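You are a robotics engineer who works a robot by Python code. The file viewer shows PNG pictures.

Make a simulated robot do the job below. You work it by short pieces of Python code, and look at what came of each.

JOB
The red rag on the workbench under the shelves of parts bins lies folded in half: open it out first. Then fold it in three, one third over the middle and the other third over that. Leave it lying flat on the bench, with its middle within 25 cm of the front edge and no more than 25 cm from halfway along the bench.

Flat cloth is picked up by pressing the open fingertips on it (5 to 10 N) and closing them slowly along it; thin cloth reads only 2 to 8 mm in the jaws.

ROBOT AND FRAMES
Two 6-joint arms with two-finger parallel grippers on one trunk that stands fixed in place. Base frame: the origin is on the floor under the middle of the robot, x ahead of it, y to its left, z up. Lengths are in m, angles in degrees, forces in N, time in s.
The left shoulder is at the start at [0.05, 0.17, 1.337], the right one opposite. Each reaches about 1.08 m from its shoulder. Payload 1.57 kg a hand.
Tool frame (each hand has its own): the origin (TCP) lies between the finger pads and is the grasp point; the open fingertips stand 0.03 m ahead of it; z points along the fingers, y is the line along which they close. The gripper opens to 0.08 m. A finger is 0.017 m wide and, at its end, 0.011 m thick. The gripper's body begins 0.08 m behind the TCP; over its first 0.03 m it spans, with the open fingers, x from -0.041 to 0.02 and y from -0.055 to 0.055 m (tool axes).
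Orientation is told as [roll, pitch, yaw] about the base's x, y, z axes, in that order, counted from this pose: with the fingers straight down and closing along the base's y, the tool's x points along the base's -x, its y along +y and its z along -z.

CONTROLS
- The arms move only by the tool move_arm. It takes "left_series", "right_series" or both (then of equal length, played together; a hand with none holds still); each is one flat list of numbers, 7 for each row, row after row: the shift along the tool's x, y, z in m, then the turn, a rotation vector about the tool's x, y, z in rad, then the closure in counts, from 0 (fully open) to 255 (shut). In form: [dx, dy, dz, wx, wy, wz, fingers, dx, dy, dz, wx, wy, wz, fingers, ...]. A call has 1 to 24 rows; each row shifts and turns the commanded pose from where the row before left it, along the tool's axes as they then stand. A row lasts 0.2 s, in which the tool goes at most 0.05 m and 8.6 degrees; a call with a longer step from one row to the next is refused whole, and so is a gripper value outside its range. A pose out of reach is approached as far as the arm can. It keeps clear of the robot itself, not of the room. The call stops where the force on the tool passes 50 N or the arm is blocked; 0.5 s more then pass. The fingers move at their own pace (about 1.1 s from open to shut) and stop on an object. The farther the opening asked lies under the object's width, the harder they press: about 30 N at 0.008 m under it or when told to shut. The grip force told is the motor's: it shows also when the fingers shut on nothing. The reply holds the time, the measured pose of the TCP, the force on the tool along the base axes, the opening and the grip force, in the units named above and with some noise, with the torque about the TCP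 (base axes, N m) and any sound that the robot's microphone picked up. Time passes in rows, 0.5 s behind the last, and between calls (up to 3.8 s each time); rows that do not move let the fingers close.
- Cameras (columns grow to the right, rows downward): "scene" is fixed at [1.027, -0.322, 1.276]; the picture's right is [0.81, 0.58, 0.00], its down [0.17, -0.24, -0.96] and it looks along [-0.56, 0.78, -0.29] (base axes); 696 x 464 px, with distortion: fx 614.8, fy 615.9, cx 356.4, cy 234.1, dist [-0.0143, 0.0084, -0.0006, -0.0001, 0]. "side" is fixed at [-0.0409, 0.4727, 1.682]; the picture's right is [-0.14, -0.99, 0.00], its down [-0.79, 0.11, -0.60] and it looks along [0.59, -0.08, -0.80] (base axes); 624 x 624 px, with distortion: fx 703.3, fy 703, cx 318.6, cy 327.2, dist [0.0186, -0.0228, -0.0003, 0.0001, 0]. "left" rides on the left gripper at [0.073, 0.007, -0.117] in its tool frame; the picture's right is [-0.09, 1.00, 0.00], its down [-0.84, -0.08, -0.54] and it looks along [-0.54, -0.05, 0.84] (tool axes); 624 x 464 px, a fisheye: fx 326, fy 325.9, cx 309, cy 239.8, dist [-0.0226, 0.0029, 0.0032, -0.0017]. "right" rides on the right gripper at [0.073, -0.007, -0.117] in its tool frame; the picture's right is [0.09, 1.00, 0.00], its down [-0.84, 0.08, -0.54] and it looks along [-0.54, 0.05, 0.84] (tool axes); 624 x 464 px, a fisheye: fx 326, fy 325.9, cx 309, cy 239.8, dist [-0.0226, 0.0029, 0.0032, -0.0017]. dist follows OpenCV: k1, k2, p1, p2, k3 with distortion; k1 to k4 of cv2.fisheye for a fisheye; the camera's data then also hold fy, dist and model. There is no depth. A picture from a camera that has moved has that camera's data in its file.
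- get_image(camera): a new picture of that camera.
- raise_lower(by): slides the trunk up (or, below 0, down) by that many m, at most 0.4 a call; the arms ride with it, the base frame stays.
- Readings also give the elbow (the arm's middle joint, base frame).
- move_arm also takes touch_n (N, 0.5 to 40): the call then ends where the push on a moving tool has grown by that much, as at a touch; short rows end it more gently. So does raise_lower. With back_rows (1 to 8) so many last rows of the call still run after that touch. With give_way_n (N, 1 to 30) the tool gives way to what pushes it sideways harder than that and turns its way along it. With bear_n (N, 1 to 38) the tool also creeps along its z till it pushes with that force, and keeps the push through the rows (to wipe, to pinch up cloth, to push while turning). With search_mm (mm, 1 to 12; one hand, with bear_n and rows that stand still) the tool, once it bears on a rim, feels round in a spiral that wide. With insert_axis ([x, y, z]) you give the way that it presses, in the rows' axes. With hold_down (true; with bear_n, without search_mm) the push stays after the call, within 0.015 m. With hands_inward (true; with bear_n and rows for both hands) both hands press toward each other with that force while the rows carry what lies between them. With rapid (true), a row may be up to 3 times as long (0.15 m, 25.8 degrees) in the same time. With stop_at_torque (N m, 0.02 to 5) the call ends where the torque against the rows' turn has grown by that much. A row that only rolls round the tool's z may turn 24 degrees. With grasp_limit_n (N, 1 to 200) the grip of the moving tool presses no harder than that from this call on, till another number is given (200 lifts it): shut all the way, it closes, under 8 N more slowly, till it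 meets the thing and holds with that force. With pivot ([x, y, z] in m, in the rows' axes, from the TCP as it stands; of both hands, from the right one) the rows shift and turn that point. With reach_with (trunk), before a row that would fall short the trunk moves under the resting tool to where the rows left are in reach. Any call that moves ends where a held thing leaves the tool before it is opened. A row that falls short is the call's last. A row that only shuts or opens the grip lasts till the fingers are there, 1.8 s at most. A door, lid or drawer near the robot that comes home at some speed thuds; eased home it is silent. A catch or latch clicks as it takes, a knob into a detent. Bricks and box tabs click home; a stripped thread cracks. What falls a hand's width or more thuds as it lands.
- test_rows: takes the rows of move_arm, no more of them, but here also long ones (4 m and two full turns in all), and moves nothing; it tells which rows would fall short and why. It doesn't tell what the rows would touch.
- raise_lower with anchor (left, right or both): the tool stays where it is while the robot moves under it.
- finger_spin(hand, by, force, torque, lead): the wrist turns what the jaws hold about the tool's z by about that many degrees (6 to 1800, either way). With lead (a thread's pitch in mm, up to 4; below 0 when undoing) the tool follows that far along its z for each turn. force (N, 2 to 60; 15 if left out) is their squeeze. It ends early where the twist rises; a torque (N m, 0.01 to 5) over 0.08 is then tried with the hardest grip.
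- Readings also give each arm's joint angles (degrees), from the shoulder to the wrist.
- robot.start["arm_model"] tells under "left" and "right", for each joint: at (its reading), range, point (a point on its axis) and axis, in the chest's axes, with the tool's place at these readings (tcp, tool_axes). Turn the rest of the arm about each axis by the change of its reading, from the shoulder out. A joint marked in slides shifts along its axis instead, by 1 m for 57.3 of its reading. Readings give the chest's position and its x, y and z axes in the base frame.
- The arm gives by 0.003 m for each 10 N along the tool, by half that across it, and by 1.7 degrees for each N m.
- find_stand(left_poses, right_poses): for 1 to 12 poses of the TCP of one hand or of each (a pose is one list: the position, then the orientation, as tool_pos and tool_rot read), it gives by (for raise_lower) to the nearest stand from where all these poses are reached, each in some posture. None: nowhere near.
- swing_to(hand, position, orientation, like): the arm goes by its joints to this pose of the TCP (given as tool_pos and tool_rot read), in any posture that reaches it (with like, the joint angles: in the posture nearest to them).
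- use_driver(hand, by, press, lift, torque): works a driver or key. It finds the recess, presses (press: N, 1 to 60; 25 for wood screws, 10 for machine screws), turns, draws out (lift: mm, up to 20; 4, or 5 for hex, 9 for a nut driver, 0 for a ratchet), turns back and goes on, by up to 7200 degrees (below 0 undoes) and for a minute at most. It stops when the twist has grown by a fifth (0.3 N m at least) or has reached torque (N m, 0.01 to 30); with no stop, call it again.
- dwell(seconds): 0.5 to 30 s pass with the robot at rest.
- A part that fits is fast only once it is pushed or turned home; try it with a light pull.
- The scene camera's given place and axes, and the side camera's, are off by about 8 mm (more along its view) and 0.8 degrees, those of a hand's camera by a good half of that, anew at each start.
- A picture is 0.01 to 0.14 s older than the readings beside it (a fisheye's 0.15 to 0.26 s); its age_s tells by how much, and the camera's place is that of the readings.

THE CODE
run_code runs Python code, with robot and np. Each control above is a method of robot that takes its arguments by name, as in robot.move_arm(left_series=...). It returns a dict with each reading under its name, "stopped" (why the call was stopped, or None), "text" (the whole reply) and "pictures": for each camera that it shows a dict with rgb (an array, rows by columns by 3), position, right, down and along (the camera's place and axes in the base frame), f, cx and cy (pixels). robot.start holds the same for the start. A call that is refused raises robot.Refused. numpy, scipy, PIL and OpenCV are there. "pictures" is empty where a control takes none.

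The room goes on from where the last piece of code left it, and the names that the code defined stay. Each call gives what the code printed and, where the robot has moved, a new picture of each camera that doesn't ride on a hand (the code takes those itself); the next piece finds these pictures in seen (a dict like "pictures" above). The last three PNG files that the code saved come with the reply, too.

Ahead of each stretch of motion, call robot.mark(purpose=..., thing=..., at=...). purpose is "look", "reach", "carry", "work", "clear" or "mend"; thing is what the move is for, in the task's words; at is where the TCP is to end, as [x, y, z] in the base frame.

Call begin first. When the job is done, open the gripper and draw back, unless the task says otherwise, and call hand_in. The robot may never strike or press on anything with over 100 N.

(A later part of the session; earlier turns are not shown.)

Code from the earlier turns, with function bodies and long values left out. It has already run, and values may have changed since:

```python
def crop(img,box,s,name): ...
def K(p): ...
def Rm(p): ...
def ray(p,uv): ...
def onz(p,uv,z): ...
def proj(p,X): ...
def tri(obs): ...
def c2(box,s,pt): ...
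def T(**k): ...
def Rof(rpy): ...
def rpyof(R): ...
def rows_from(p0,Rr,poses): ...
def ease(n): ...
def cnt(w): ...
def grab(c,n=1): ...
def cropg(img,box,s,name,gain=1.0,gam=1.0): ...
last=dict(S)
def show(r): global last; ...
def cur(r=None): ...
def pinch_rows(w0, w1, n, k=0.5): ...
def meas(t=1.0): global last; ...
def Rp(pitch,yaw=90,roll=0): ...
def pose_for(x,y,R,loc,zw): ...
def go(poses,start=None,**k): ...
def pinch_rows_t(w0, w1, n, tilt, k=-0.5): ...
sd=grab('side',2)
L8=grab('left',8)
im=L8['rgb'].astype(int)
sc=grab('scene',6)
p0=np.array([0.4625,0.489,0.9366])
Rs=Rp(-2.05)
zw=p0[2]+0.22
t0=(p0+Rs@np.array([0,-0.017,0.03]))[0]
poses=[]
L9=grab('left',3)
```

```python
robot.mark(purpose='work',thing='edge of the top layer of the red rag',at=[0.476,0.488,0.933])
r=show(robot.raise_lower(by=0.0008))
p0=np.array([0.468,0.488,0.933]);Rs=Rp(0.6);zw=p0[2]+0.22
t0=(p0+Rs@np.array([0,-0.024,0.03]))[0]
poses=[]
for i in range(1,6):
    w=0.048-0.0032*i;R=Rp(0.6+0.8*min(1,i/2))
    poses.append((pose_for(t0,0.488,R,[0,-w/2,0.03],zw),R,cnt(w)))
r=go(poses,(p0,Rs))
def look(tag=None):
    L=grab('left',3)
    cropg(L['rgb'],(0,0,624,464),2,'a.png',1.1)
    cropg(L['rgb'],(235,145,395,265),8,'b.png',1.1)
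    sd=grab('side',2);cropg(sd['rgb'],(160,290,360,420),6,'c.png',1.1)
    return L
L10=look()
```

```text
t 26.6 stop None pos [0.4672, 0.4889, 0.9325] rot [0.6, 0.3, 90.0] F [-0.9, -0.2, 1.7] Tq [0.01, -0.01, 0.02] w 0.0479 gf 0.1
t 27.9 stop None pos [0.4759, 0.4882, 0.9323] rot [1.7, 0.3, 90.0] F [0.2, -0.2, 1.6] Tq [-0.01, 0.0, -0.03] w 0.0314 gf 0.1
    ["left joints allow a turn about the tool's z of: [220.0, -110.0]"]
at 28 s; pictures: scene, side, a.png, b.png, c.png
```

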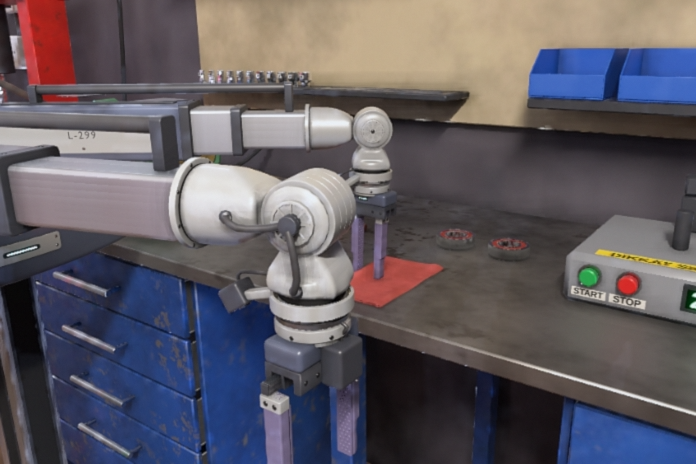

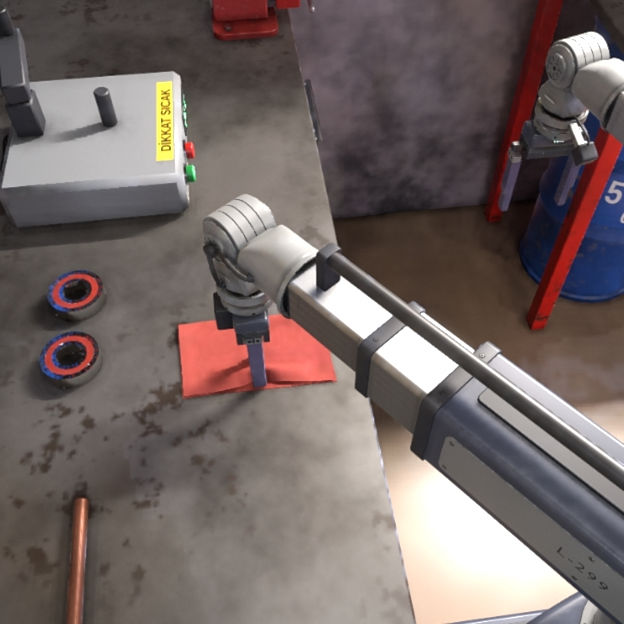

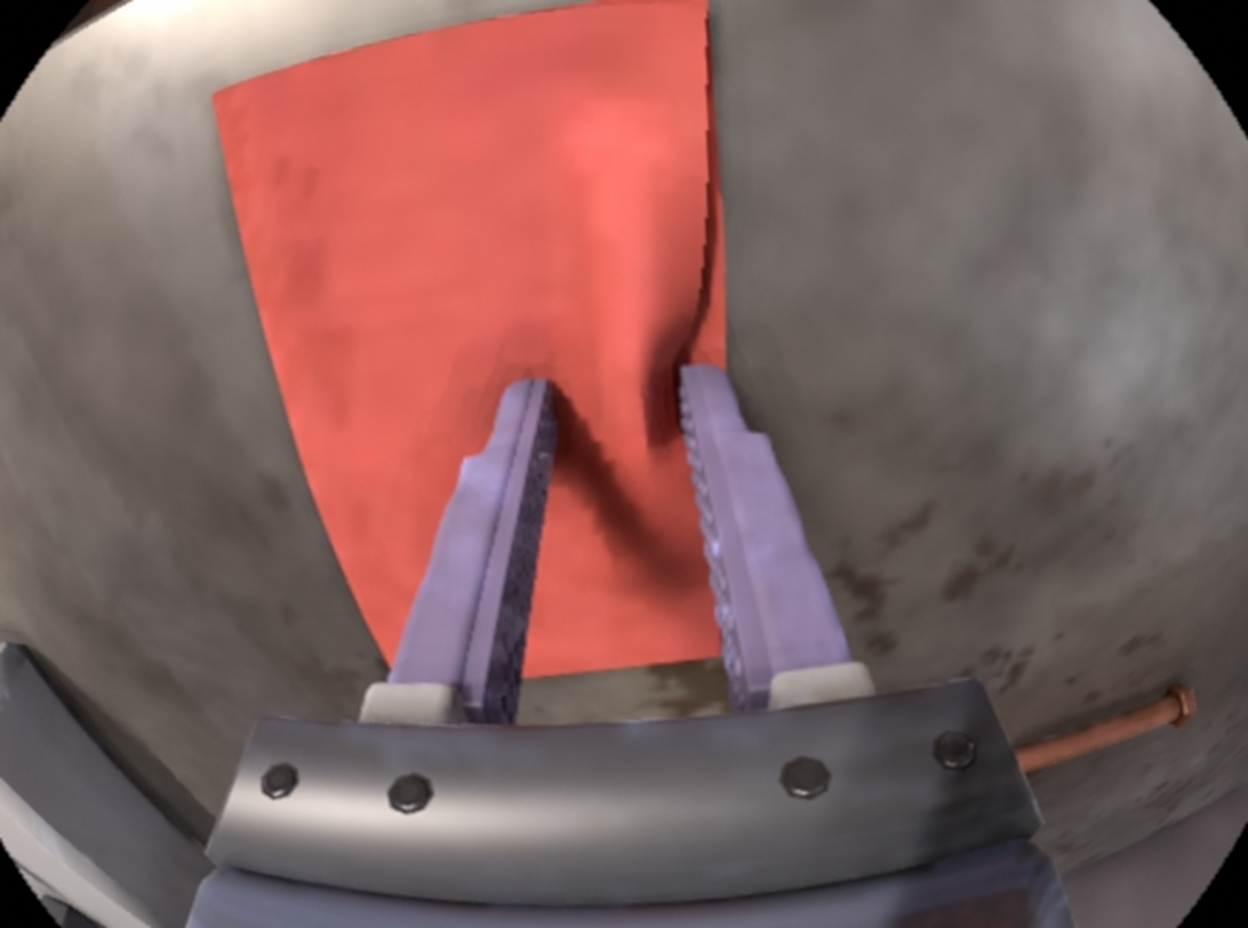

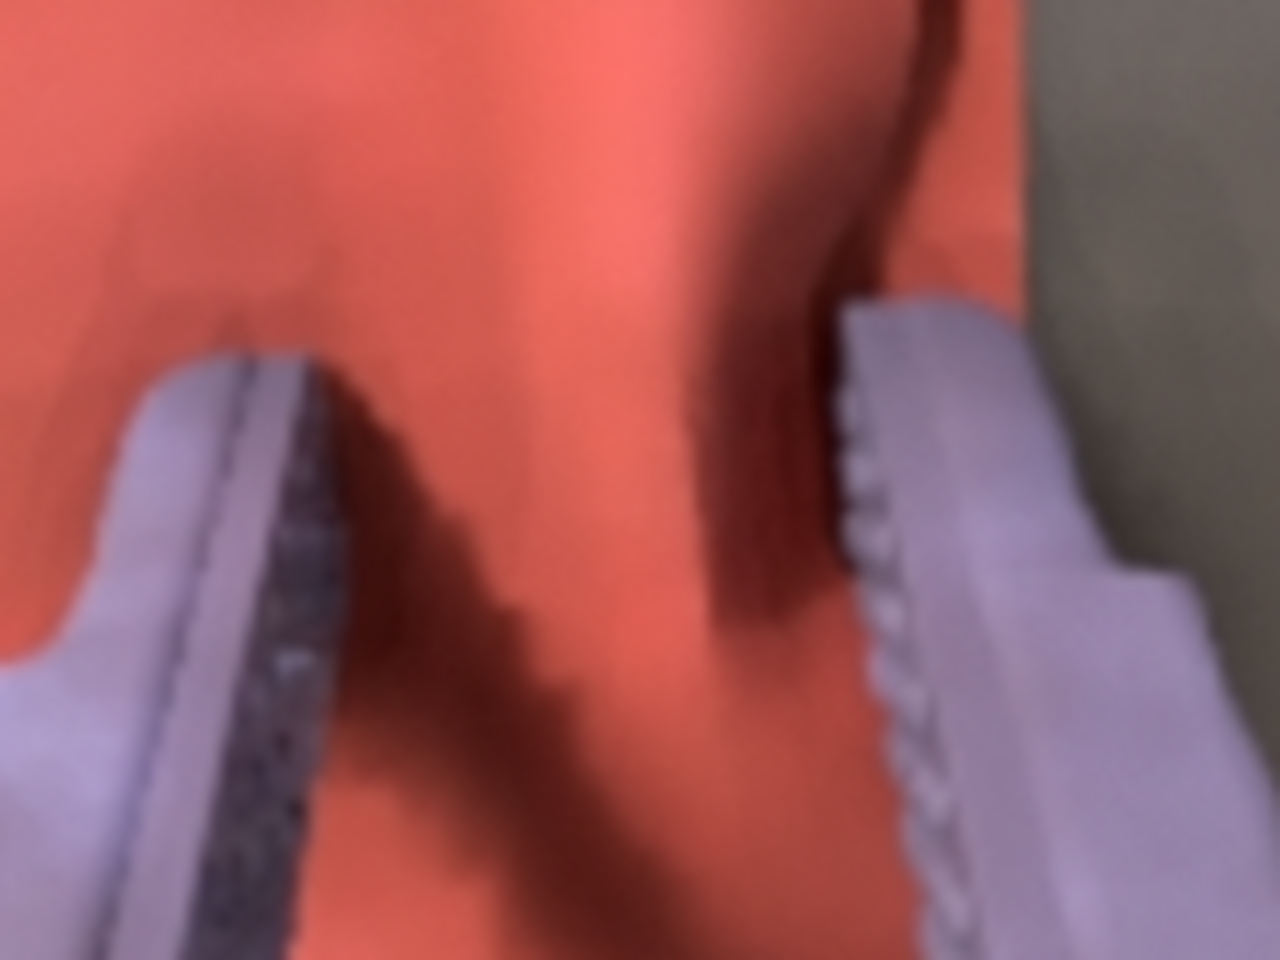

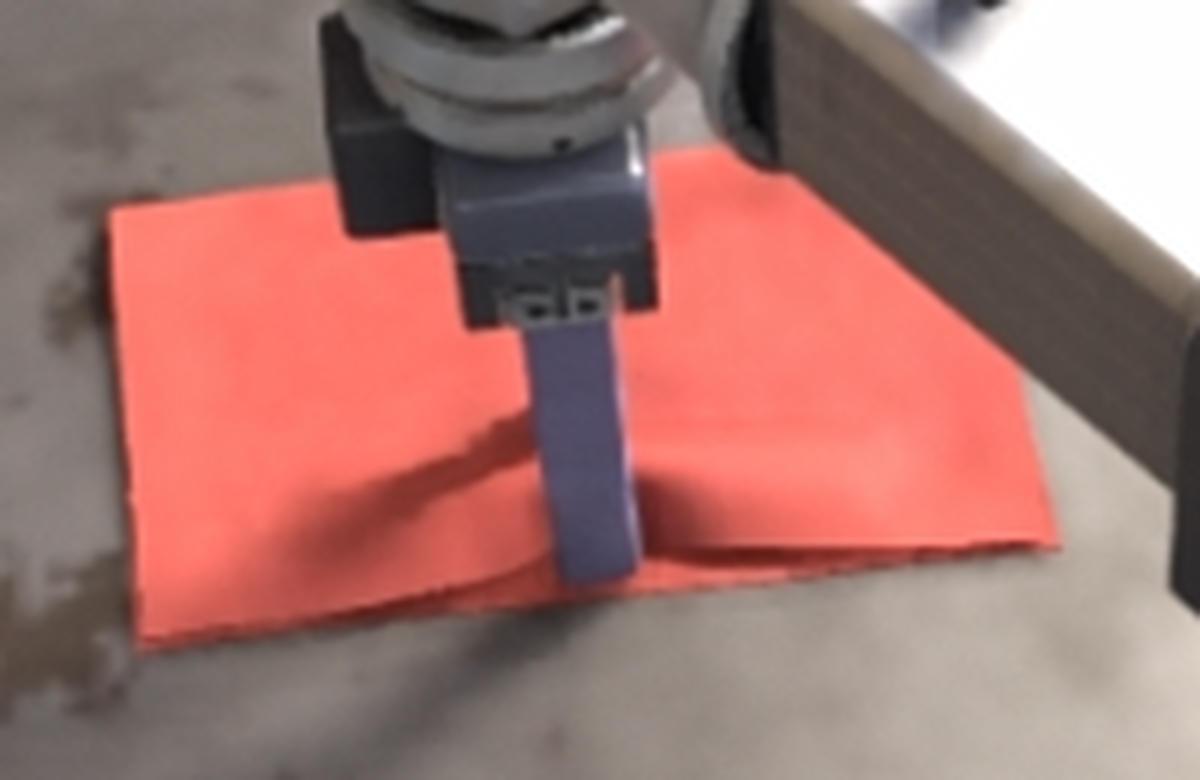

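```python
robot.mark(purpose='work',thing='edge of the top layer of the red rag',at=[0.490,0.488,0.933])
p0=np.array([0.476,0.488,0.9325]);Rs=Rp(1.6);zw=p0[2]+0.22
t0=(p0+Rs@np.array([0,-0.016,0.03]))[0]
poses=[]
for w,ph in [(0.028,1.75),(0.024,1.95),(0.020,2.2),(0.016,2.5),(0.012,2.9),(0.008,3.3),(0.004,3.5)]:
    R=Rp(ph);poses.append((pose_for(t0,0.488,R,[0,-w/2,0.03],zw),R,cnt(w)))
poses+=[(poses[-1][0],poses[-1][1],255)]*2
r=go(poses,(p0,Rs))
L11=look()
```

```text
t 30.4 stop None pos [0.4905, 0.4898, 0.9339] rot [3.5, 0.2, 90.0] F [0.4, -0.1, 0.9] Tq [0.01, 0.0, -0.02] w 0.0066 gf 19.4
    ["left joints allow a turn about the tool's z of: [220.0, -110.0]"]
at 30 s; pictures: scene, side, a.png, b.png, c.png
```

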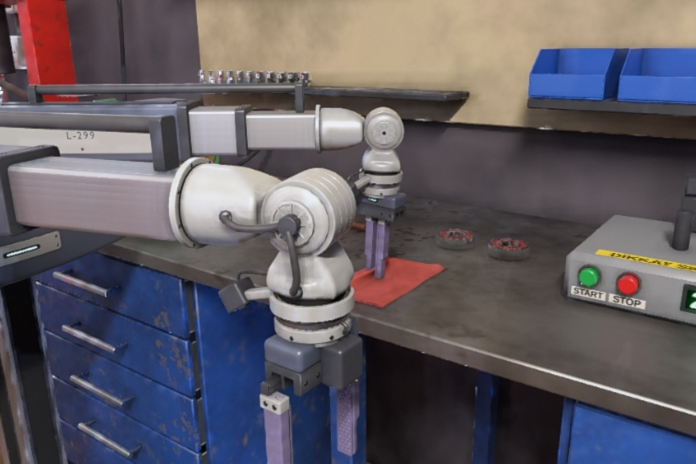

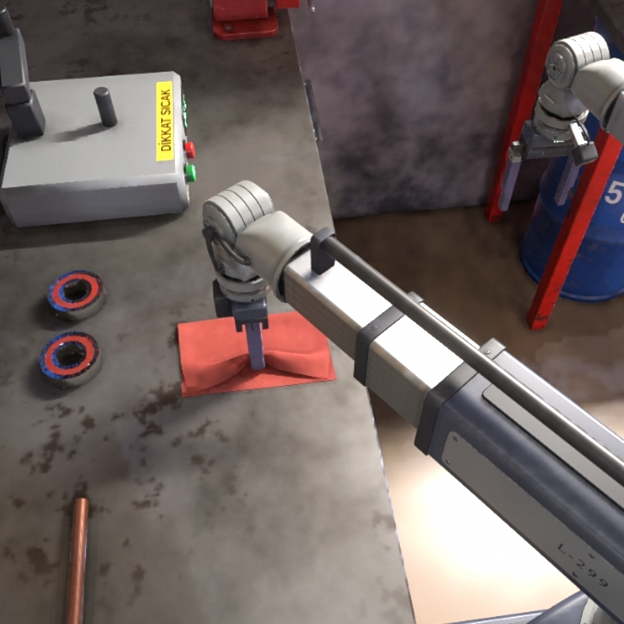

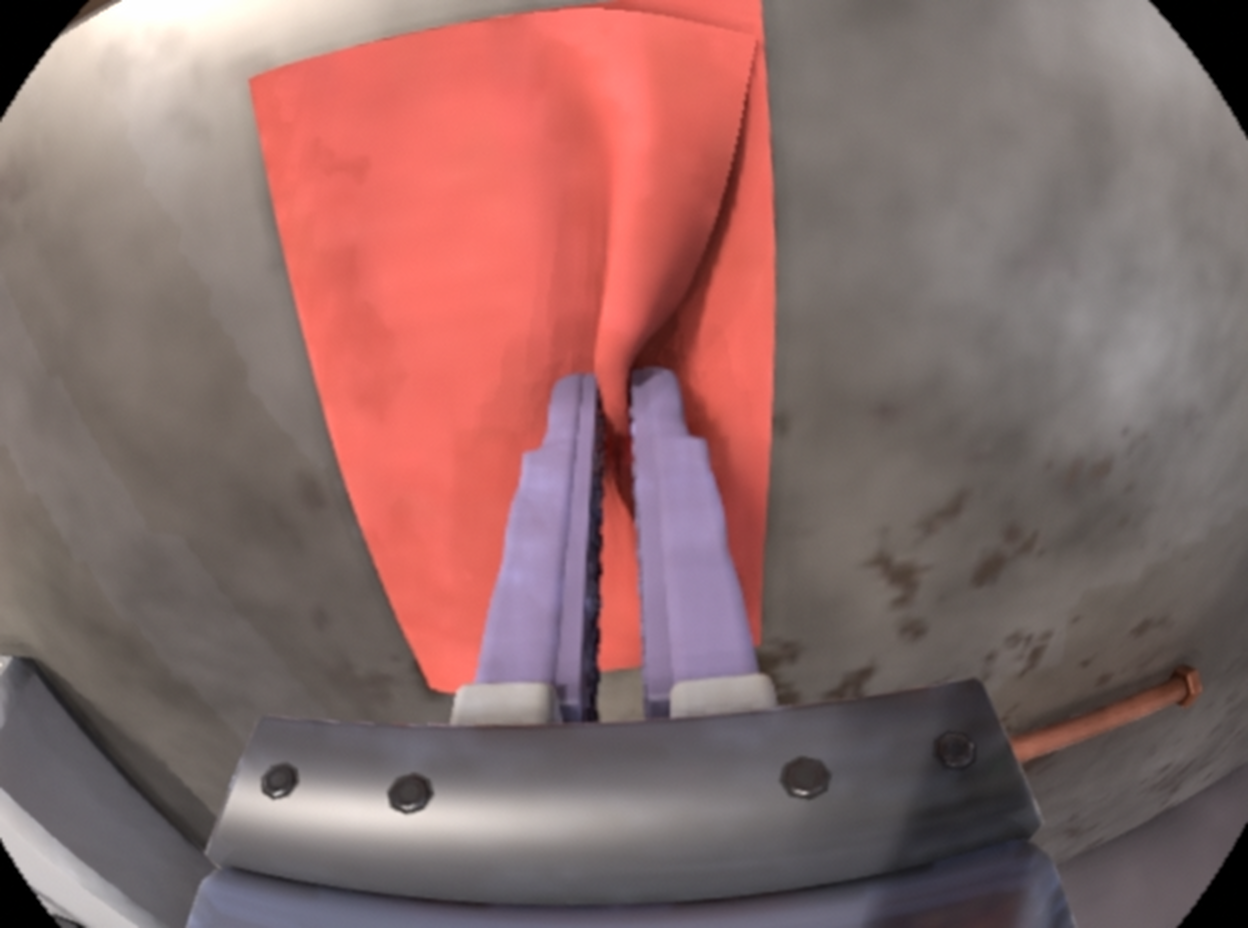

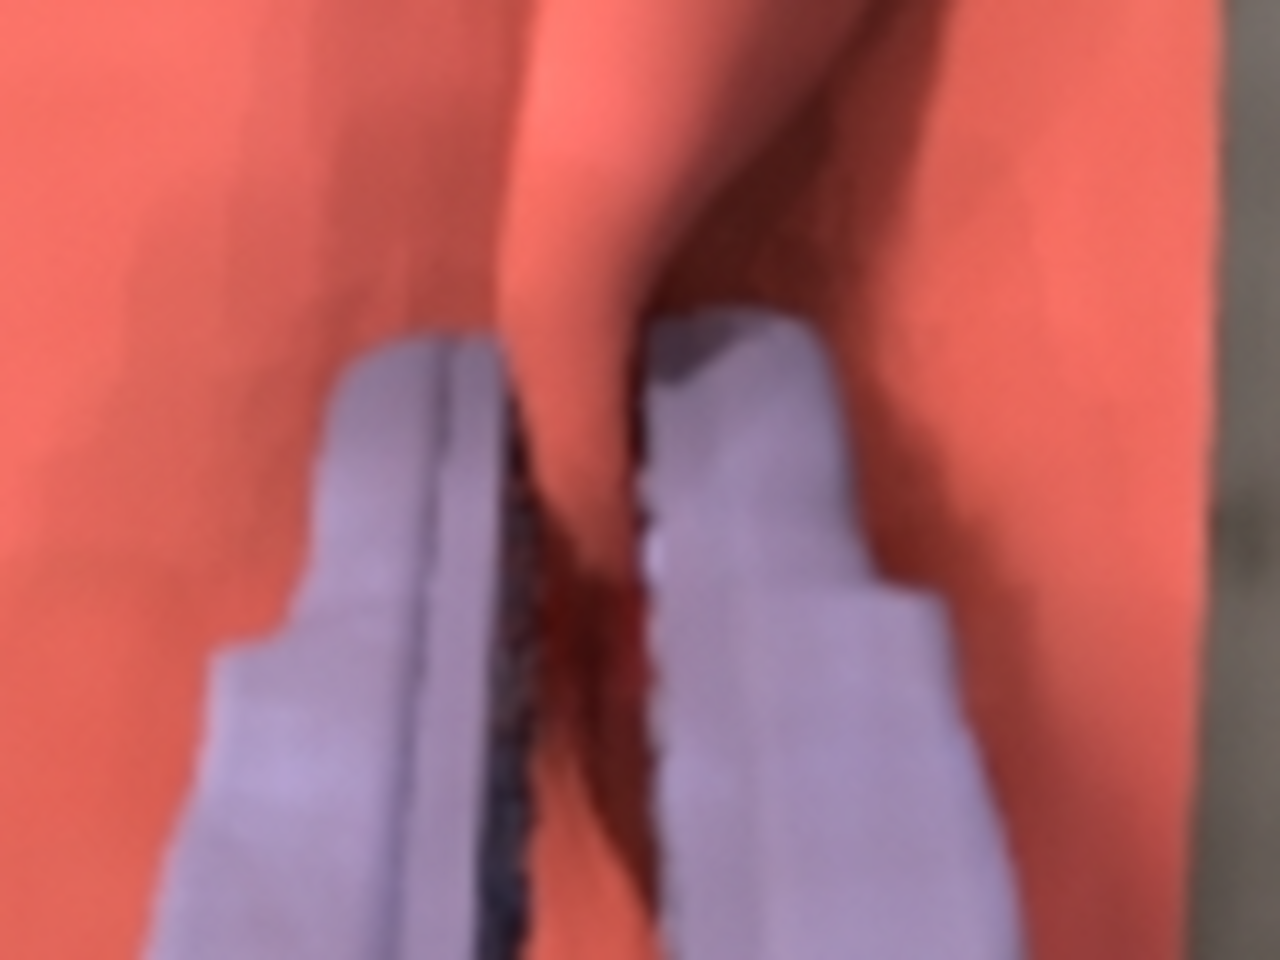

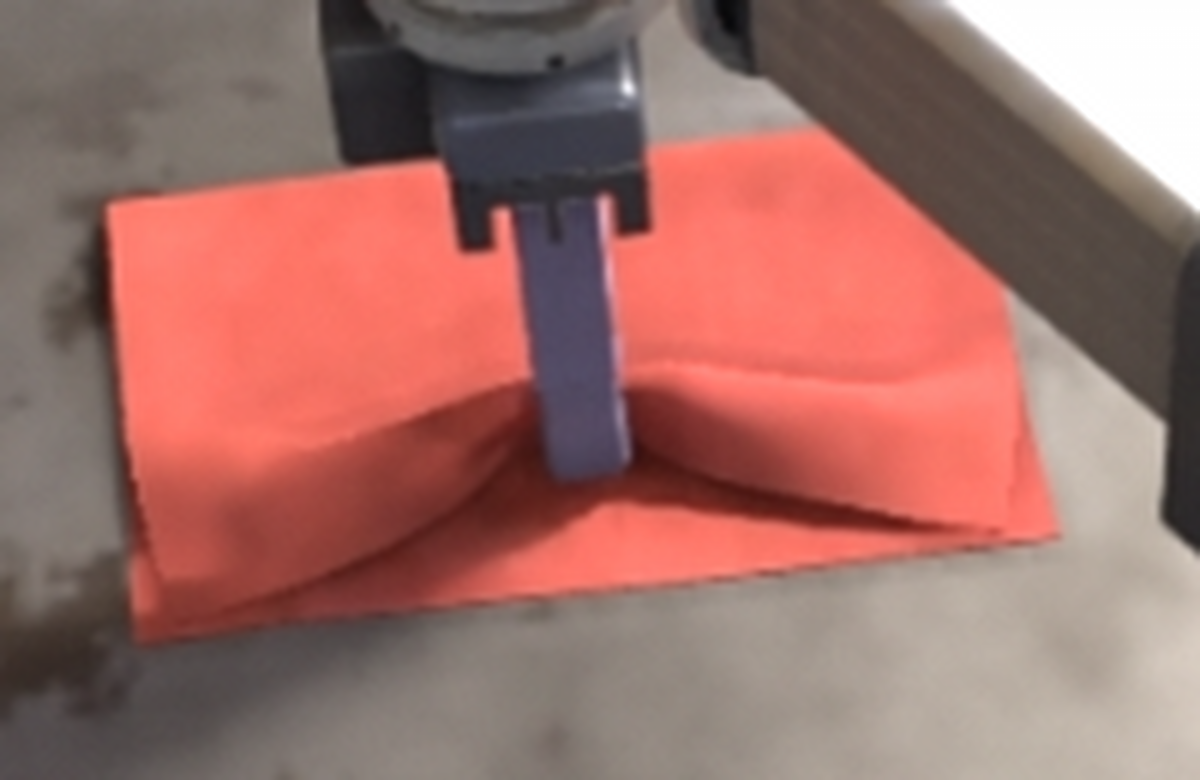

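```python
import time,os,shutil,importlib
print(os.cpu_count(), shutil.which('gcc'), shutil.which('cc'))
print(last['text'])
zr=last['right_tool_pos'][2]
for x in (0.45,0.50,0.55,0.6,0.68):
  for (yl,yr) in ((0.575,0.40),(0.56,0.415)):
    for (a,b) in ((0,0),(-90,90),(90,90)):
        print(x,yl,yr,a,b,robot.find_stand(left_poses=[[x,yl,zr,0,0,a]],right_poses=[[x,yr,zr,0,0,b]])['text'],end=' | ')
    print()
```

```text
2 None None
time_s: 30.4
left_tool_pos: [0.4905, 0.4898, 0.9339]
left_tool_rot: [3.5, 0.2, 90.0]
left_wrist_force: [0.4, -0.1, 0.9]
left_mean force: [0.08, -0.16, 0.25]
left_wrist_torque: [0.01, 0.0, -0.02]
left_grip_width: 0.0066
left_gripper_force: 19.4
left_joint angles: [35.1, 0.0, 3.7, 5.1, -1.9, -92.9, 54.9]
left_elbow: [0.4224, 0.4286, 1.1546]
right_tool_pos: [0.7305, 0.0365, 0.9329]
right_tool_rot: [-0.1, 0.0, 0.0]
right_wrist_force: [0.2, 0.2, -0.2]
right_mean force: [0.18, 0.4, -0.17]
right_wrist_torque: [-0.01, -0.01, 0.0]
right_grip_width: 0.0799
right_gripper_force: 0.0
right_joint angles: [-16.8, 0.0, 8.8, 9.0, 0.0, -90.0, 16.8]
right_elbow: [0.6336, 0.0065, 1.1531]
left joints allow a turn about the tool's z of: [220.0, -110.0]
trunk travel left (down, up): [-0.659, 0.311]
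chest position: [0.0001, 0.0001, 1.1533]
chest axes: [[1.0, 0.0, -0.0005], [0.0, 1.0, -0.0007], [0.0005, 0.0007, 1.0]]
0.45 0.575 0.4 0 0 by: None | 0.45 0.575 0.4 -90 90 by: None | 0.45 0.575 0.4 90 90 by: None | 
0.45 0.56 0.415 0 0 by: None | 0.45 0.56 0.415 -90 90 by: None | 0.45 0.56 0.415 90 90 by: None | 
0.5 0.575 0.4 0 0 by: None | 0.5 0.575 0.4 -90 90 by: None | 0.5 0.575 0.4 90 90 by: None | 
0.5 0.56 0.415 0 0 by: None | 0.5 0.56 0.415 -90 90 by: None | 0.5 0.56 0.415 90 90 by: None | 
0.55 0.575 0.4 0 0 by: 0.0 | 0.55 0.575 0.4 -90 90 by: 0.0 | 0.55 0.575 0.4 90 90 by: 0.0 | 
0.55 0.56 0.415 0 0 by: 0.0 | 0.55 0.56 0.415 -90 90 by: 0.0 | 0.55 0.56 0.415 90 90 by: 0.0 | 
0.6 0.575 0.4 0 0 by: 0.0 | 0.6 0.575 0.4 -90 90 by: 0.0 | 0.6 0.575 0.4 90 90 by: 0.0 | 
0.6 0.56 0.415 0 0 by: 0.0 | 0.6 0.56 0.415 -90 90 by: 0.0 | 0.6 0.56 0.415 90 90 by: 0.0 | 
0.68 0.575 0.4 0 0 by: None | 0.68 0.575 0.4 -90 90 by: None | 0.68 0.575 0.4 90 90 by: None | 
0.68 0.56 0.415 0 0 by: None | 0.68 0.56 0.415 -90 90 by: None | 0.68 0.56 0.415 90 90 by: None |
at 30 s; pictures: scene, side
```

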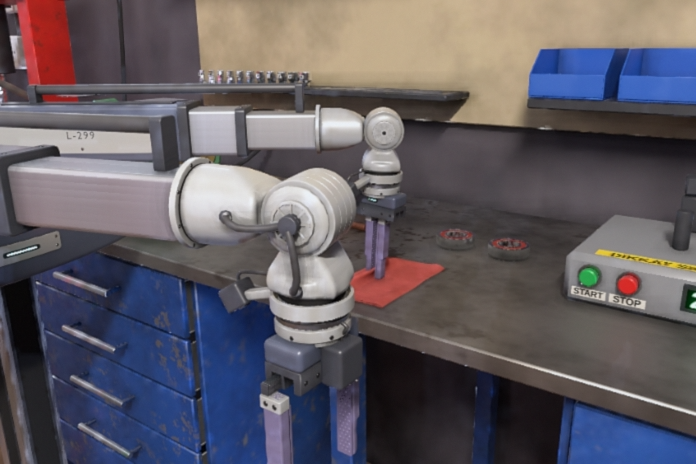

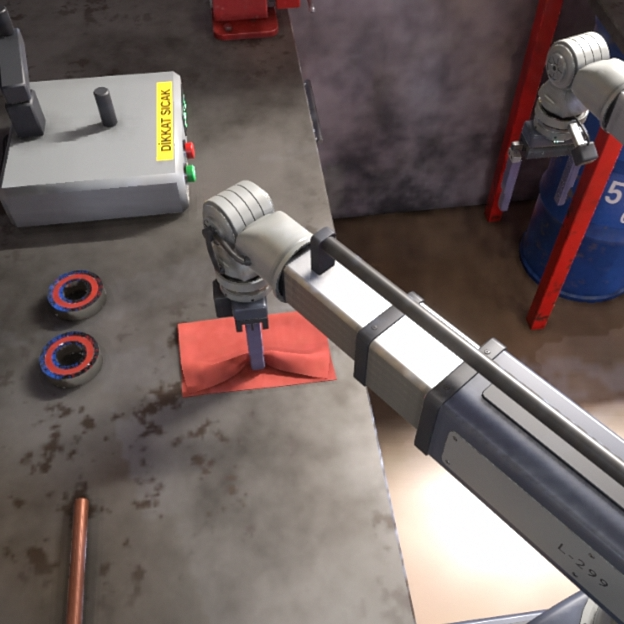

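```python
src=r'''
import numpy as np, scipy.sparse as sp
from scipy.spatial import cKDTree
from scipy.spatial.transform import Rotation as Rot
class Cloth:
    def __init__(s,nx=21,ny=17,Lx=0.245,Ly=0.198,Lb=0.012,c2=150.,sh=0.05,mut=0.3,muc=0.5,muf=1.2,d=0.0025,dt=5e-4,damp=3.0):
        s.__dict__.update(locals()); del s.__dict__['s']
        s.hx=Lx/(nx-1); s.hy=Ly/(ny-1); N=s.N=nx*ny
        I=s.I=np.arange(N).reshape(nx,ny)
        s.uv=np.stack(np.meshgrid(np.arange(nx)*s.hx,(np.arange(ny)-(ny-1)/2)*s.hy,indexing='ij'),-1).reshape(-1,2)
        e=[np.c_[I[:-1].ravel(),I[1:].ravel()],np.c_[I[:,:-1].ravel(),I[:,1:].ravel()],np.c_[I[:-1,:-1].ravel(),I[1:,1:].ravel()],np.c_[I[1:,:-1].ravel(),I[:-1,1:].ravel()]]
        s.k=np.concatenate([np.full(len(a),kk) for a,kk in zip(e,[1,1,sh,sh])])*c2/(s.hx*s.hy)
        E=np.vstack(e); s.l0=np.linalg.norm(s.uv[E[:,0]]-s.uv[E[:,1]],axis=1)
        s.D=sp.csr_matrix((np.r_[np.ones(len(E)),-np.ones(len(E))],(np.r_[np.arange(len(E)),np.arange(len(E))],np.r_[E[:,1],E[:,0]])),shape=(len(E),N)); s.DT=s.D.T.tocsr()
        def d1(n): return sp.diags([-1.,1.],[0,1],shape=(n-1,n))
        def d2(n): return sp.diags([1.,-2.,1.],[0,1,2],shape=(n-2,n))
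        A=sp.kron(d2(nx),sp.eye(ny))/s.hx**2;B=sp.kron(sp.eye(nx),d2(ny))/s.hy**2;C=sp.kron(d1(nx),d1(ny))/(s.hx*s.hy)
        s.K=(9.81*Lb**3*(A.T@A+B.T@B+1.5*C.T@C)).tocsr()
        m=np.ones((nx,ny));m[0]*=.6;m[-1]*=.6;m[:,0]*=.6;m[:,-1]*=.6;s.m=m.reshape(-1,1)
        s.T=np.vstack([np.c_[I[:-1,:-1].ravel(),I[1:,:-1].ravel(),I[1:,1:].ravel()],np.c_[I[:-1,:-1].ravel(),I[1:,1:].ravel(),I[:-1,1:].ravel()]])
        s.tuv=s.uv[s.T].mean(1)
        s.x=np.c_[s.uv,np.zeros(N)];s.v=np.zeros((N,3));s.n=0;s.held=None;s.C=None;s.rho=0.002
    def cand(s):
        x=s.x;cen=x[s.T].mean(1)
        P=cKDTree(x).sparse_distance_matrix(cKDTree(cen),0.0125,output_type='ndarray')
        i,t=P['i'],P['j'];k=np.abs(s.uv[i]-s.tuv[t]).max(1)>1.0*s.hx;i,t=i[k],t[k]
        if len(i)==0: s.C=None;return
        a,b,c=(x[s.T[t,j]] for j in range(3));u=b-a;w=c-a;n=np.cross(u,w);n2=(n*n).sum(1)+1e-20;q=x[i]-a
        b1=(np.cross(q,w)*n).sum(1)/n2;b2=(np.cross(u,q)*n).sum(1)/n2;bb=np.c_[1-b1-b2,b1,b2];n/=np.sqrt(n2)[:,None];h=(q*n).sum(1)
        k=(bb.min(1)>-0.12)&(np.abs(h)<s.d+0.003)
        if not k.any(): s.C=None;return
        i,t,bb,n,h=i[k],t[k],np.clip(bb[k],0,1),n[k],h[k];bb/=bb.sum(1,keepdims=True);M=len(i)
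        G=sp.csr_matrix((np.r_[np.ones(M),-bb.T.ravel()],(np.tile(np.arange(M),4),np.r_[i,s.T[t].T.ravel()])),shape=(M,s.N))
        s.C=(G,G.T.tocsr(),n*np.sign(h)[:,None])
    def step(s,hand=None,hand0=None):
        x,v,dt=s.x,s.v,s.dt
        if s.n%10==0: s.cand()
        s.n+=1
        e=s.D@x;l=np.sqrt(np.einsum('ij,ij->i',e,e));e/=l[:,None]
        t=s.k*((l-s.l0)+0.3*dt*np.einsum('ij,ij->i',s.D@v,e))
        f=-(s.DT@(e*t[:,None]))-s.K@(x+0.003*v)
        if s.C is not None:
            G,GT,n=s.C;r=G@x;rv=G@v;pen=s.d-np.einsum('ij,ij->i',r,n);vn=np.einsum('ij,ij->i',rv,n)
            fn=np.maximum(0,1e5*pen-60*vn)*(pen>0);vt=rv-vn[:,None]*n;sv=np.sqrt(np.einsum('ij,ij->i',vt,vt))+1e-9
            f+=GT@(fn[:,None]*n-vt*(np.minimum(s.muc*fn,sv*250)/sv)[:,None])
        v+=dt*(f/s.m-s.damp*v);v[:,2]-=9.81*dt
        if hand is not None:
            p,R,w=hand;p0,R0,w0=hand0
            q=(x-p)@R
            near=np.nonzero((np.abs(q[:,0])<0.016)&(q[:,2]<0.006)&(np.abs(q[:,1])<w/2+0.02)&(q[:,2]>-0.1))[0]
            if len(near):
              for sg in (1,-1):
                c=np.array([0,sg*(w/2+0.005),-0.05]);hs=np.array([0.011,0.005,0.05]);qq=q[near]-c
                dd=np.abs(qq)-hs;out=np.maximum(dd,0);dist=np.linalg.norm(out,axis=1);ins=dist<1e-9
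                nn=out*np.sign(qq)/np.maximum(dist,1e-9)[:,None]
                if ins.any():
                    j=dd[ins].argmax(1);nn[ins]=np.eye(3)[j]*np.sign(qq[ins]);dist[ins]=dd[ins].max(1)
                k=dist<s.rho
                if k.any():
                    ii=near[k];nw=nn[k]@R.T;vf=(x[ii]-(p0+(q[ii]+[0,sg*(w0-w)/2,0])@R0.T))/dt
                    rv=v[ii]-vf;vn=(rv*nw).sum(1);j=np.maximum(0,np.minimum(0.1*(s.rho-dist[k])/dt,0.1)-vn);vt=rv-vn[:,None]*nw;sv=np.linalg.norm(vt,axis=1)+1e-9
                    v[ii]+=j[:,None]*nw-vt*(np.minimum(s.muf*j,sv)/sv)[:,None]
        j=np.maximum(0,-x[:,2]/dt-v[:,2]);sv=np.sqrt(v[:,0]**2+v[:,1]**2)+1e-9
        v[:,2]+=j;v[:,:2]*=(1-np.minimum(s.mut*j,sv)/sv)[:,None]
        if s.held is not None:
            ii,tg=s.held; tgt=tg(hand) if callable(tg) else hand[0]+tg@hand[1].T
            v[ii]=(tgt-x[ii])/dt
        x+=dt*v
    def run(s,T,fn=None):
        n=int(T/s.dt);h0=fn(0) if fn else None
        if fn:
            m=max(1,n//20);H=[fn(i/m) for i in range(m+1)]
        for i in range(n):
            h=None
            if fn:
                a=(i+1)/n*m;k=min(int(a),m-1);a-=k;h=tuple(H[k][j]*(1-a)+H[k+1][j]*a for j in range(3))
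            s.step(h,h0);h0=h
    def grasp(s,hand,ii): s.held=(np.array(ii),(s.x[ii]-hand[0])@hand[1])
R0=np.diag([-1.,1,-1])
def HR(tilt,yaw=90,roll=0): return Rot.from_euler('y',tilt,degrees=True).as_matrix()@Rot.from_euler('x',roll,degrees=True).as_matrix()@Rot.from_euler('z',yaw,degrees=True).as_matrix()@R0
def path(keys,yaw=90):
    # keys: rows of x,y,z(of the fingertips' middle),tilt,w
    K=np.array(keys,float);t=np.linspace(0,1,len(K))
    def fn(a):
        q=[np.interp(a,t,K[:,j]) for j in range(K.shape[1])];return (np.array(q[:3]),HR(q[3],yaw),q[4])
    return fn
from PIL import Image,ImageDraw
def draw(c,x=None,view='top',size=(400,300),cen=(0.12,0,0),sc=1150):
    x=c.x if x is None else x
    Rv={'top':np.eye(3),'obl':Rot.from_euler('x',-62,degrees=True).as_matrix()@Rot.from_euler('z',-12,degrees=True).as_matrix()}[view]
    q=(x-cen)@Rv.T;im=Image.new('RGB',size,(90,90,90));dr=ImageDraw.Draw(im)
    T=c.T;n=np.cross(q[T[:,1]]-q[T[:,0]],q[T[:,2]]-q[T[:,0]]);n/=np.linalg.norm(n,axis=1,keepdims=True)+1e-12
    for t in np.argsort(q[T][:,:,2].mean(1)):
        b=0.35+0.65*abs(n[t]@np.array([0.4,0.3,0.866]));col=(230,80,70) if n[t,2]>0 else (240,180,80)
        dr.polygon([(size[0]/2+sc*a[0],size[1]/2-sc*a[1]) for a in q[T[t]]],fill=tuple(int(k*b) for k in col),outline=tuple(int(k*b*.85) for k in col))
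    return im
def sheet(ims,cols,name):
    w,h=ims[0].size;o=Image.new('RGB',(w*cols,h*((len(ims)+cols-1)//cols)))
    for i,m in enumerate(ims): o.paste(m,(w*(i%cols),h*(i//cols)))
    o.save(name)
def folded(**k):
    c=Cloth(**k);u=c.uv[:,0];top=u<c.Lx/2-1e-6
    c.x[:,0]=np.where(top,u,c.Lx-u);c.x[:,2]=np.where(top,c.d+0.0005+0.004*np.exp(-((u-c.Lx/2+0.015)/0.015)**2),0);c.x[np.abs(u-c.Lx/2)<1e-6,2]=0.002
    c.run(0.6);return c
def pleat(c,nc=3,T=0.8,ox=0.,z0=0.003):
    # push the middle of the u=0 edge against a pin nc cells in
    j=c.ny//2;e=c.I[0,j-1:j+2];pin=c.I[nc,j-1:j+2];ii=np.r_[e,pin];x0=c.x[ii].copy();L=nc*c.hx-0.004
    c.v[c.I[1:nc].ravel(),2]+=0.15
    n=int(T/c.dt)
    for i in range(n):
        tg=x0.copy();tg[:3,0]+=L*(i+1)/n;c.held=(ii,lambda h,tg=tg:tg);c.step()
    mid=c.I[1:nc,j-1:j+2].ravel();jj=np.r_[ii,mid];x1=c.x[jj].copy();x2=x1.copy();xc=x0[3:,0].mean()-0.002
    for r in range(1,nc): x2[6+3*(r-1):6+3*r,0]=xc+0.002*np.sign(r-nc/2)
    for i in range(300):
        tg=x1+(x2-x1)*(i+1)/300;c.held=(jj,lambda h,tg=tg:tg);c.step()
    return jj,xc
'''
open('cs.py','w').write(src)
import sys; sys.path.insert(0,os.getcwd())
import cs; importlib.reload(cs)
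t=time.time();ims=[]
for Lb,sh in [(0.008,0.05),(0.012,0.05),(0.012,0.005),(0.017,0.05)]:
    c=cs.folded(Lb=Lb,sh=sh);hz=c.x[:,2].max();jj,xc=cs.pleat(c,4 ,0.6);c.run(0.3)
    print(Lb,sh,'loop',hz,'corner',c.x[c.I[0,0]],'side h',c.x[c.I[:7,0],2].max(),'crest',c.x[c.I[2,:9],2],time.time()-t)
    ims+=[cs.draw(c,cen=(0.06,0,0)),cs.draw(c,view='obl',cen=(0.06,0,0),sc=1800)]
cs.sheet(ims,4,'a.png')
sc=grab('scene',4);cropg(sc['rgb'],(345,240,455,320),11,'b.png',1.4)
print(onz(L11,np.array([(757,40),(250,78)])/2,0.902), onz(L11,np.array([(763,0),(776,300)])/2,0.900))
```

```text
0.008 0.05 loop 0.002492292908999887 corner [ 0.0023 -0.0862  0.0025] side h 0.006649484721120028 crest [0.0066 0.0108 0.0141 0.017  0.0196 0.0218 0.0237 0.0238 0.0239] 3.7269034385681152
0.012 0.05 loop 0.00249339319144788 corner [ 0.0013 -0.0849  0.0025] side h 0.0036499743260253025 crest [0.0025 0.0057 0.0107 0.0153 0.0191 0.0224 0.025  0.0266 0.0268] 7.089019060134888
0.012 0.005 loop 0.0024933931584449746 corner [ 0.0022 -0.0805  0.0025] side h 0.0024902567834333388 crest [0.0025 0.0029 0.0071 0.0122 0.0167 0.0198 0.0213 0.0159 0.0134] 10.498702049255371
0.017 0.05 loop 0.0024987287523196688 corner [ 0.0004 -0.085   0.0024] side h 0.003057180722445897 crest [0.0027 0.0076 0.013  0.0175 0.021  0.0236 0.0256 0.0266 0.0267] 13.62152886390686
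[[0.4499 0.401  0.902 ]
 [0.5652 0.3904 0.902 ]] [[0.4472 0.3908 0.9   ]
 [0.4474 0.4651 0.9   ]]
at 30 s; pictures: a.png, b.png
```

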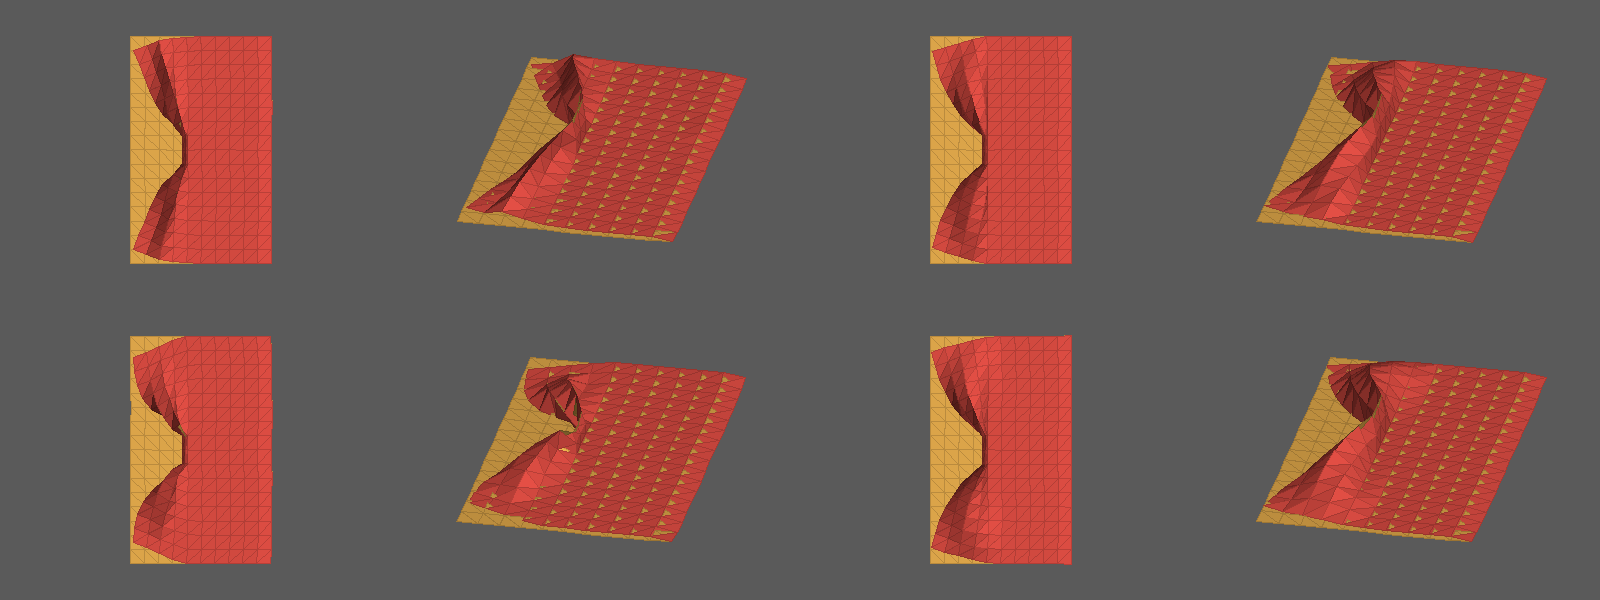

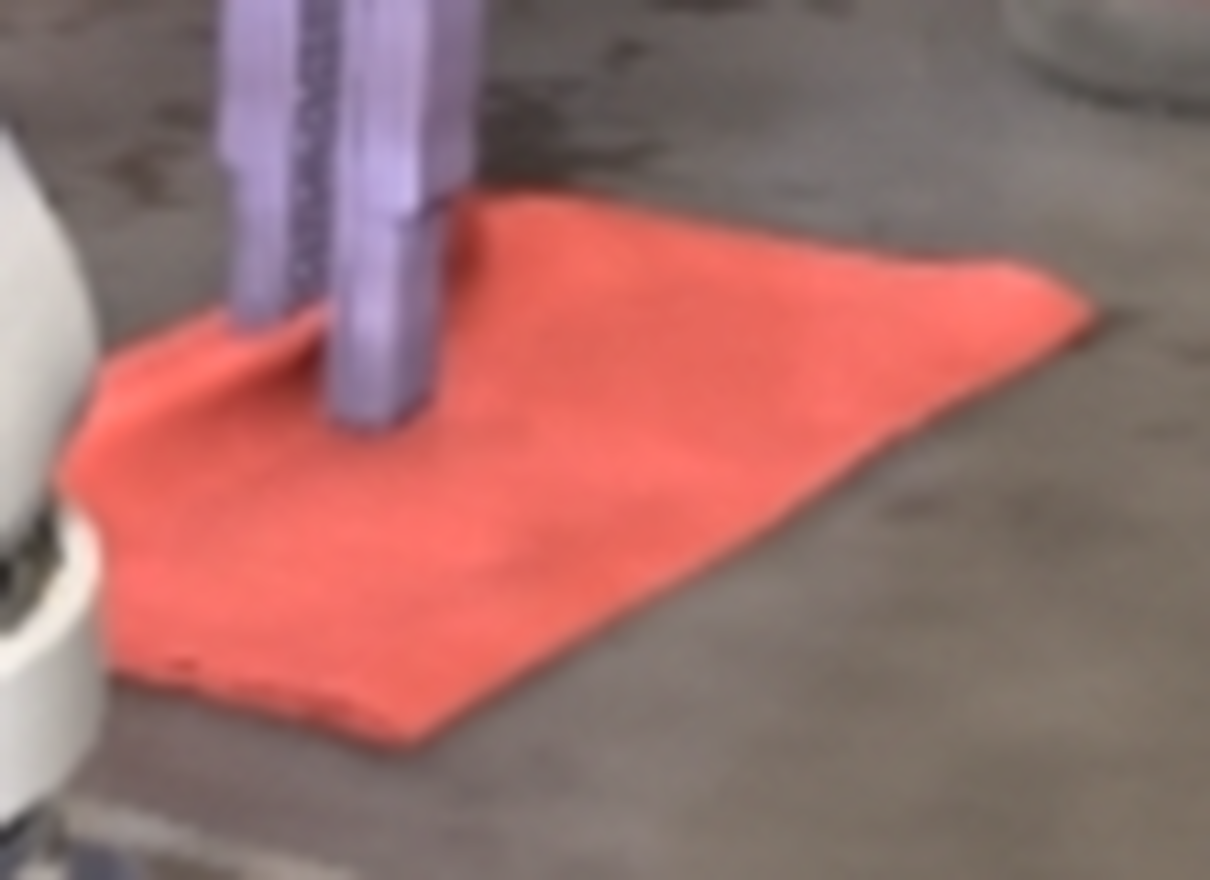

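```python
open('j1.py','w').write(r'''
import sys,copy,pickle,numpy as np,cs
out=[]
for Lb in eval(sys.argv[1]):
    c0=cs.folded(Lb=Lb,sh=0.08,nx=23,ny=19,dt=4e-4);jj,xc=cs.pleat(c0,4,0.6);c0.run(0.2)
    F=c0.Lx/2;L=F-xc
    for name,tilt,H,over in [('A',0,0.05,0.),('B',50,0.07,0.),('C',80,0.07,0.),('D',50,0.07,0.04)]:
        c=copy.deepcopy(c0);h=(np.array([xc,0,0.004]),cs.HR(0),0.008);c.grasp(h,jj)
        keys=[[F-L*np.cos(a),0,0.004+H*np.sin(a)+0.012*a/np.pi*(tilt>0),tilt*min(1,a/np.pi*2),0.008] for a in np.linspace(0,np.pi,13)]
        c.run(0.7,cs.path(keys[:7]));x1=c.x.copy();c.run(0.7,cs.path(keys[6:]))
        k=keys[-1]
        if over: k2=[k[0]+over]+k[1:];c.run(0.4,cs.path([k,k2]));k=k2
        x2=c.x.copy();c.held=None
        c.run(0.3,cs.path([k,[k[0],0,k[2]+0.008*(tilt>0),tilt,0.03]]));k=[k[0],0,k[2]+0.008*(tilt>0),tilt,0.03]
        c.run(0.5,cs.path([k,[k[0]+0.06,0,k[2]+0.03,tilt,0.03]]));c.run(0.3)
        out+=[cs.draw(c,x1,'obl',size=(330,220)),cs.draw(c,x2,'obl',size=(330,220)),cs.draw(c,None,'top',size=(330,220),sc=1000)]
pickle.dump(out,open(sys.argv[2],'wb'))
''')
import subprocess,pickle
def par(script,args):
    ps=[subprocess.Popen([sys.executable,script,a,f'o{i}.pk'],stderr=subprocess.PIPE,stdout=subprocess.PIPE,env=dict(os.environ,OMP_NUM_THREADS='1',OPENBLAS_NUM_THREADS='1')) for i,a in enumerate(args)]
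    res=[]
    for i,p in enumerate(ps):
        o,e=p.communicate(); 
        if o or e: print(o.decode()[-3000:],e.decode()[-1500:])
        res.append(pickle.load(open(f'o{i}.pk','rb')))
    return res
t=time.time()
res=par('j1.py',['[0.009]','[0.015]'])
cs.sheet(res[0],3,'a.png');cs.sheet(res[1],3,'b.png');print(time.time()-t)
```

```text
34.010162353515625
at 30 s; pictures: a.png, b.png
```

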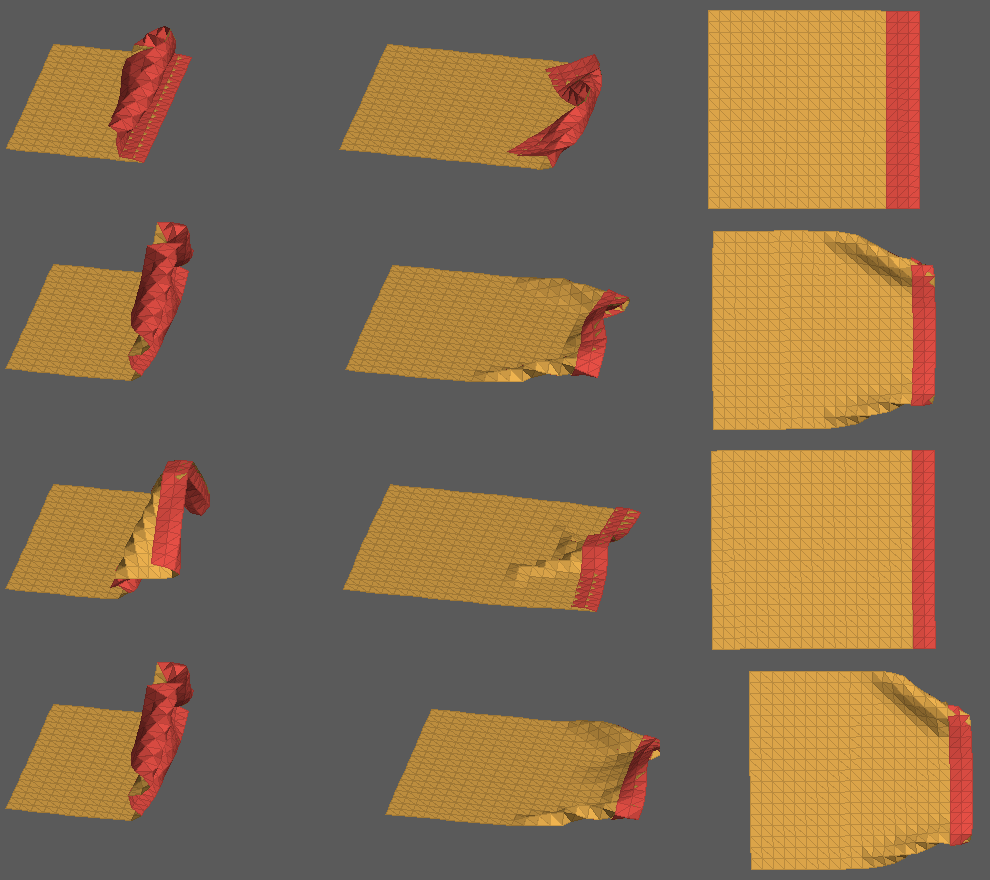

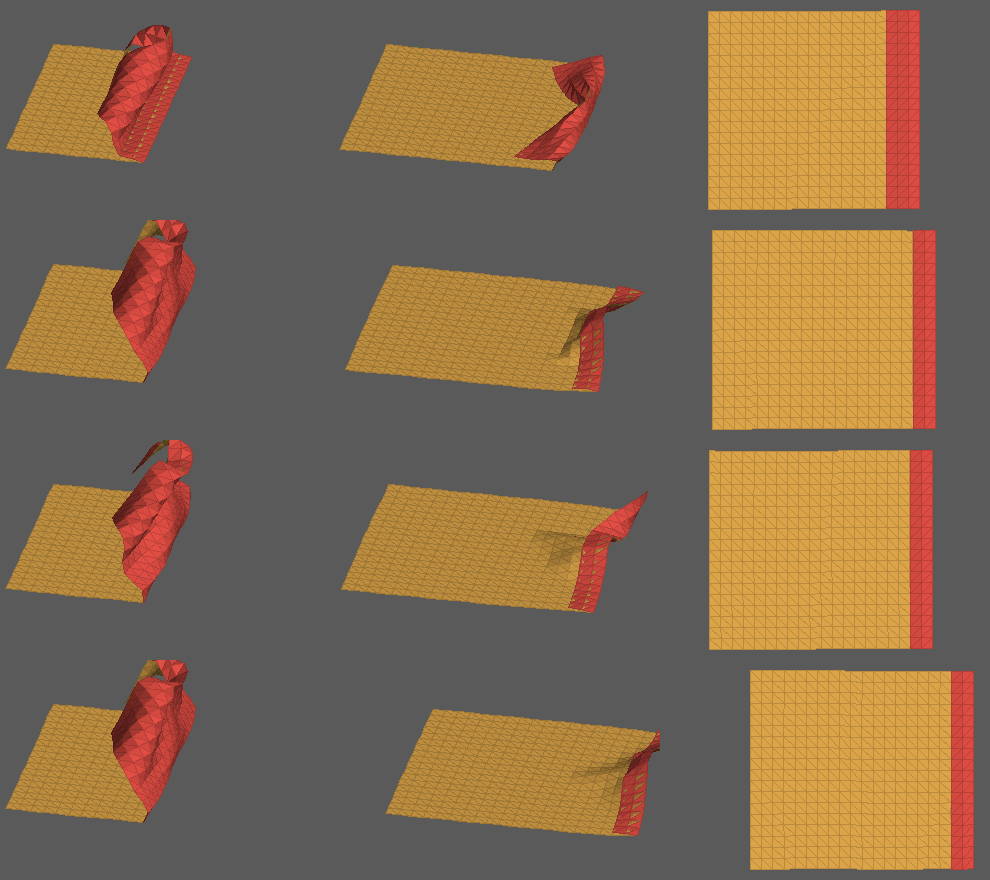

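```python
s2=src.replace("s.K=(9.81*Lb**3*(A.T@A+B.T@B+1.5*C.T@C)).tocsr()",
"""s.K=(9.81*Lb**3*(1.0*C.T@C)).tocsr();s.Kd=(9.81*Lb**3*(A.T@A+B.T@B)).tocsr()*0.003
        n0=(nx-1)*ny;Ex=np.arange(n0).reshape(nx-1,ny);Ey=n0+np.arange(nx*(ny-1)).reshape(nx,ny-1)
        s.b1=np.r_[Ex[:-1].ravel(),Ey[:,:-1].ravel()];s.b2=np.r_[Ex[1:].ravel(),Ey[:,1:].ravel()]
        s.kb=9.81*Lb**3/s.l0[s.b1]**3
        s.S1=s.DT[:,s.b1].tocsr();s.S2=s.DT[:,s.b2].tocsr()""")
s2=s2.replace("f=-(s.DT@(e*t[:,None]))-s.K@(x+0.003*v)",
"""f=-(s.DT@(e*t[:,None]))-s.K@(x+0.003*v)-s.Kd@v
        t1=e[s.b1];t2=e[s.b2];co=np.clip(np.einsum('ij,ij->i',t1,t2),-1,1);th=np.arccos(co);g=(s.kb*(th+1e-6)/(np.maximum(np.sin(th),0.15*(co<0))+1e-6))[:,None]
        f+=s.S1@(g*(t2-co[:,None]*t1))+s.S2@(g*(t1-co[:,None]*t2))""")
open('cs.py','w').write(s2);importlib.reload(cs)
for nx,ny in ((23,19),(17,13)):
  for Lb in (0.005,0.007,0.009,0.012):
    c=cs.folded(Lb=Lb,sh=0.08,nx=nx,ny=ny,dt=4e-4);c.run(0.3)
    k=nx//2;print(nx,Lb,np.round(1000*c.x[c.I[k-5:k+3,ny//2]][:,[0,2]].T,1).tolist())
```

```text
Traceback (most recent call last):
  File "code24", line 12, in <module>
    open('cs.py','w').write(s2);importlib.reload(cs)
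                                ~~~~~~~~~~~~~~~~^^^^
ImportError: module cs not in sys.modules
at 30 s; pictures: none, as the robot has not moved
```

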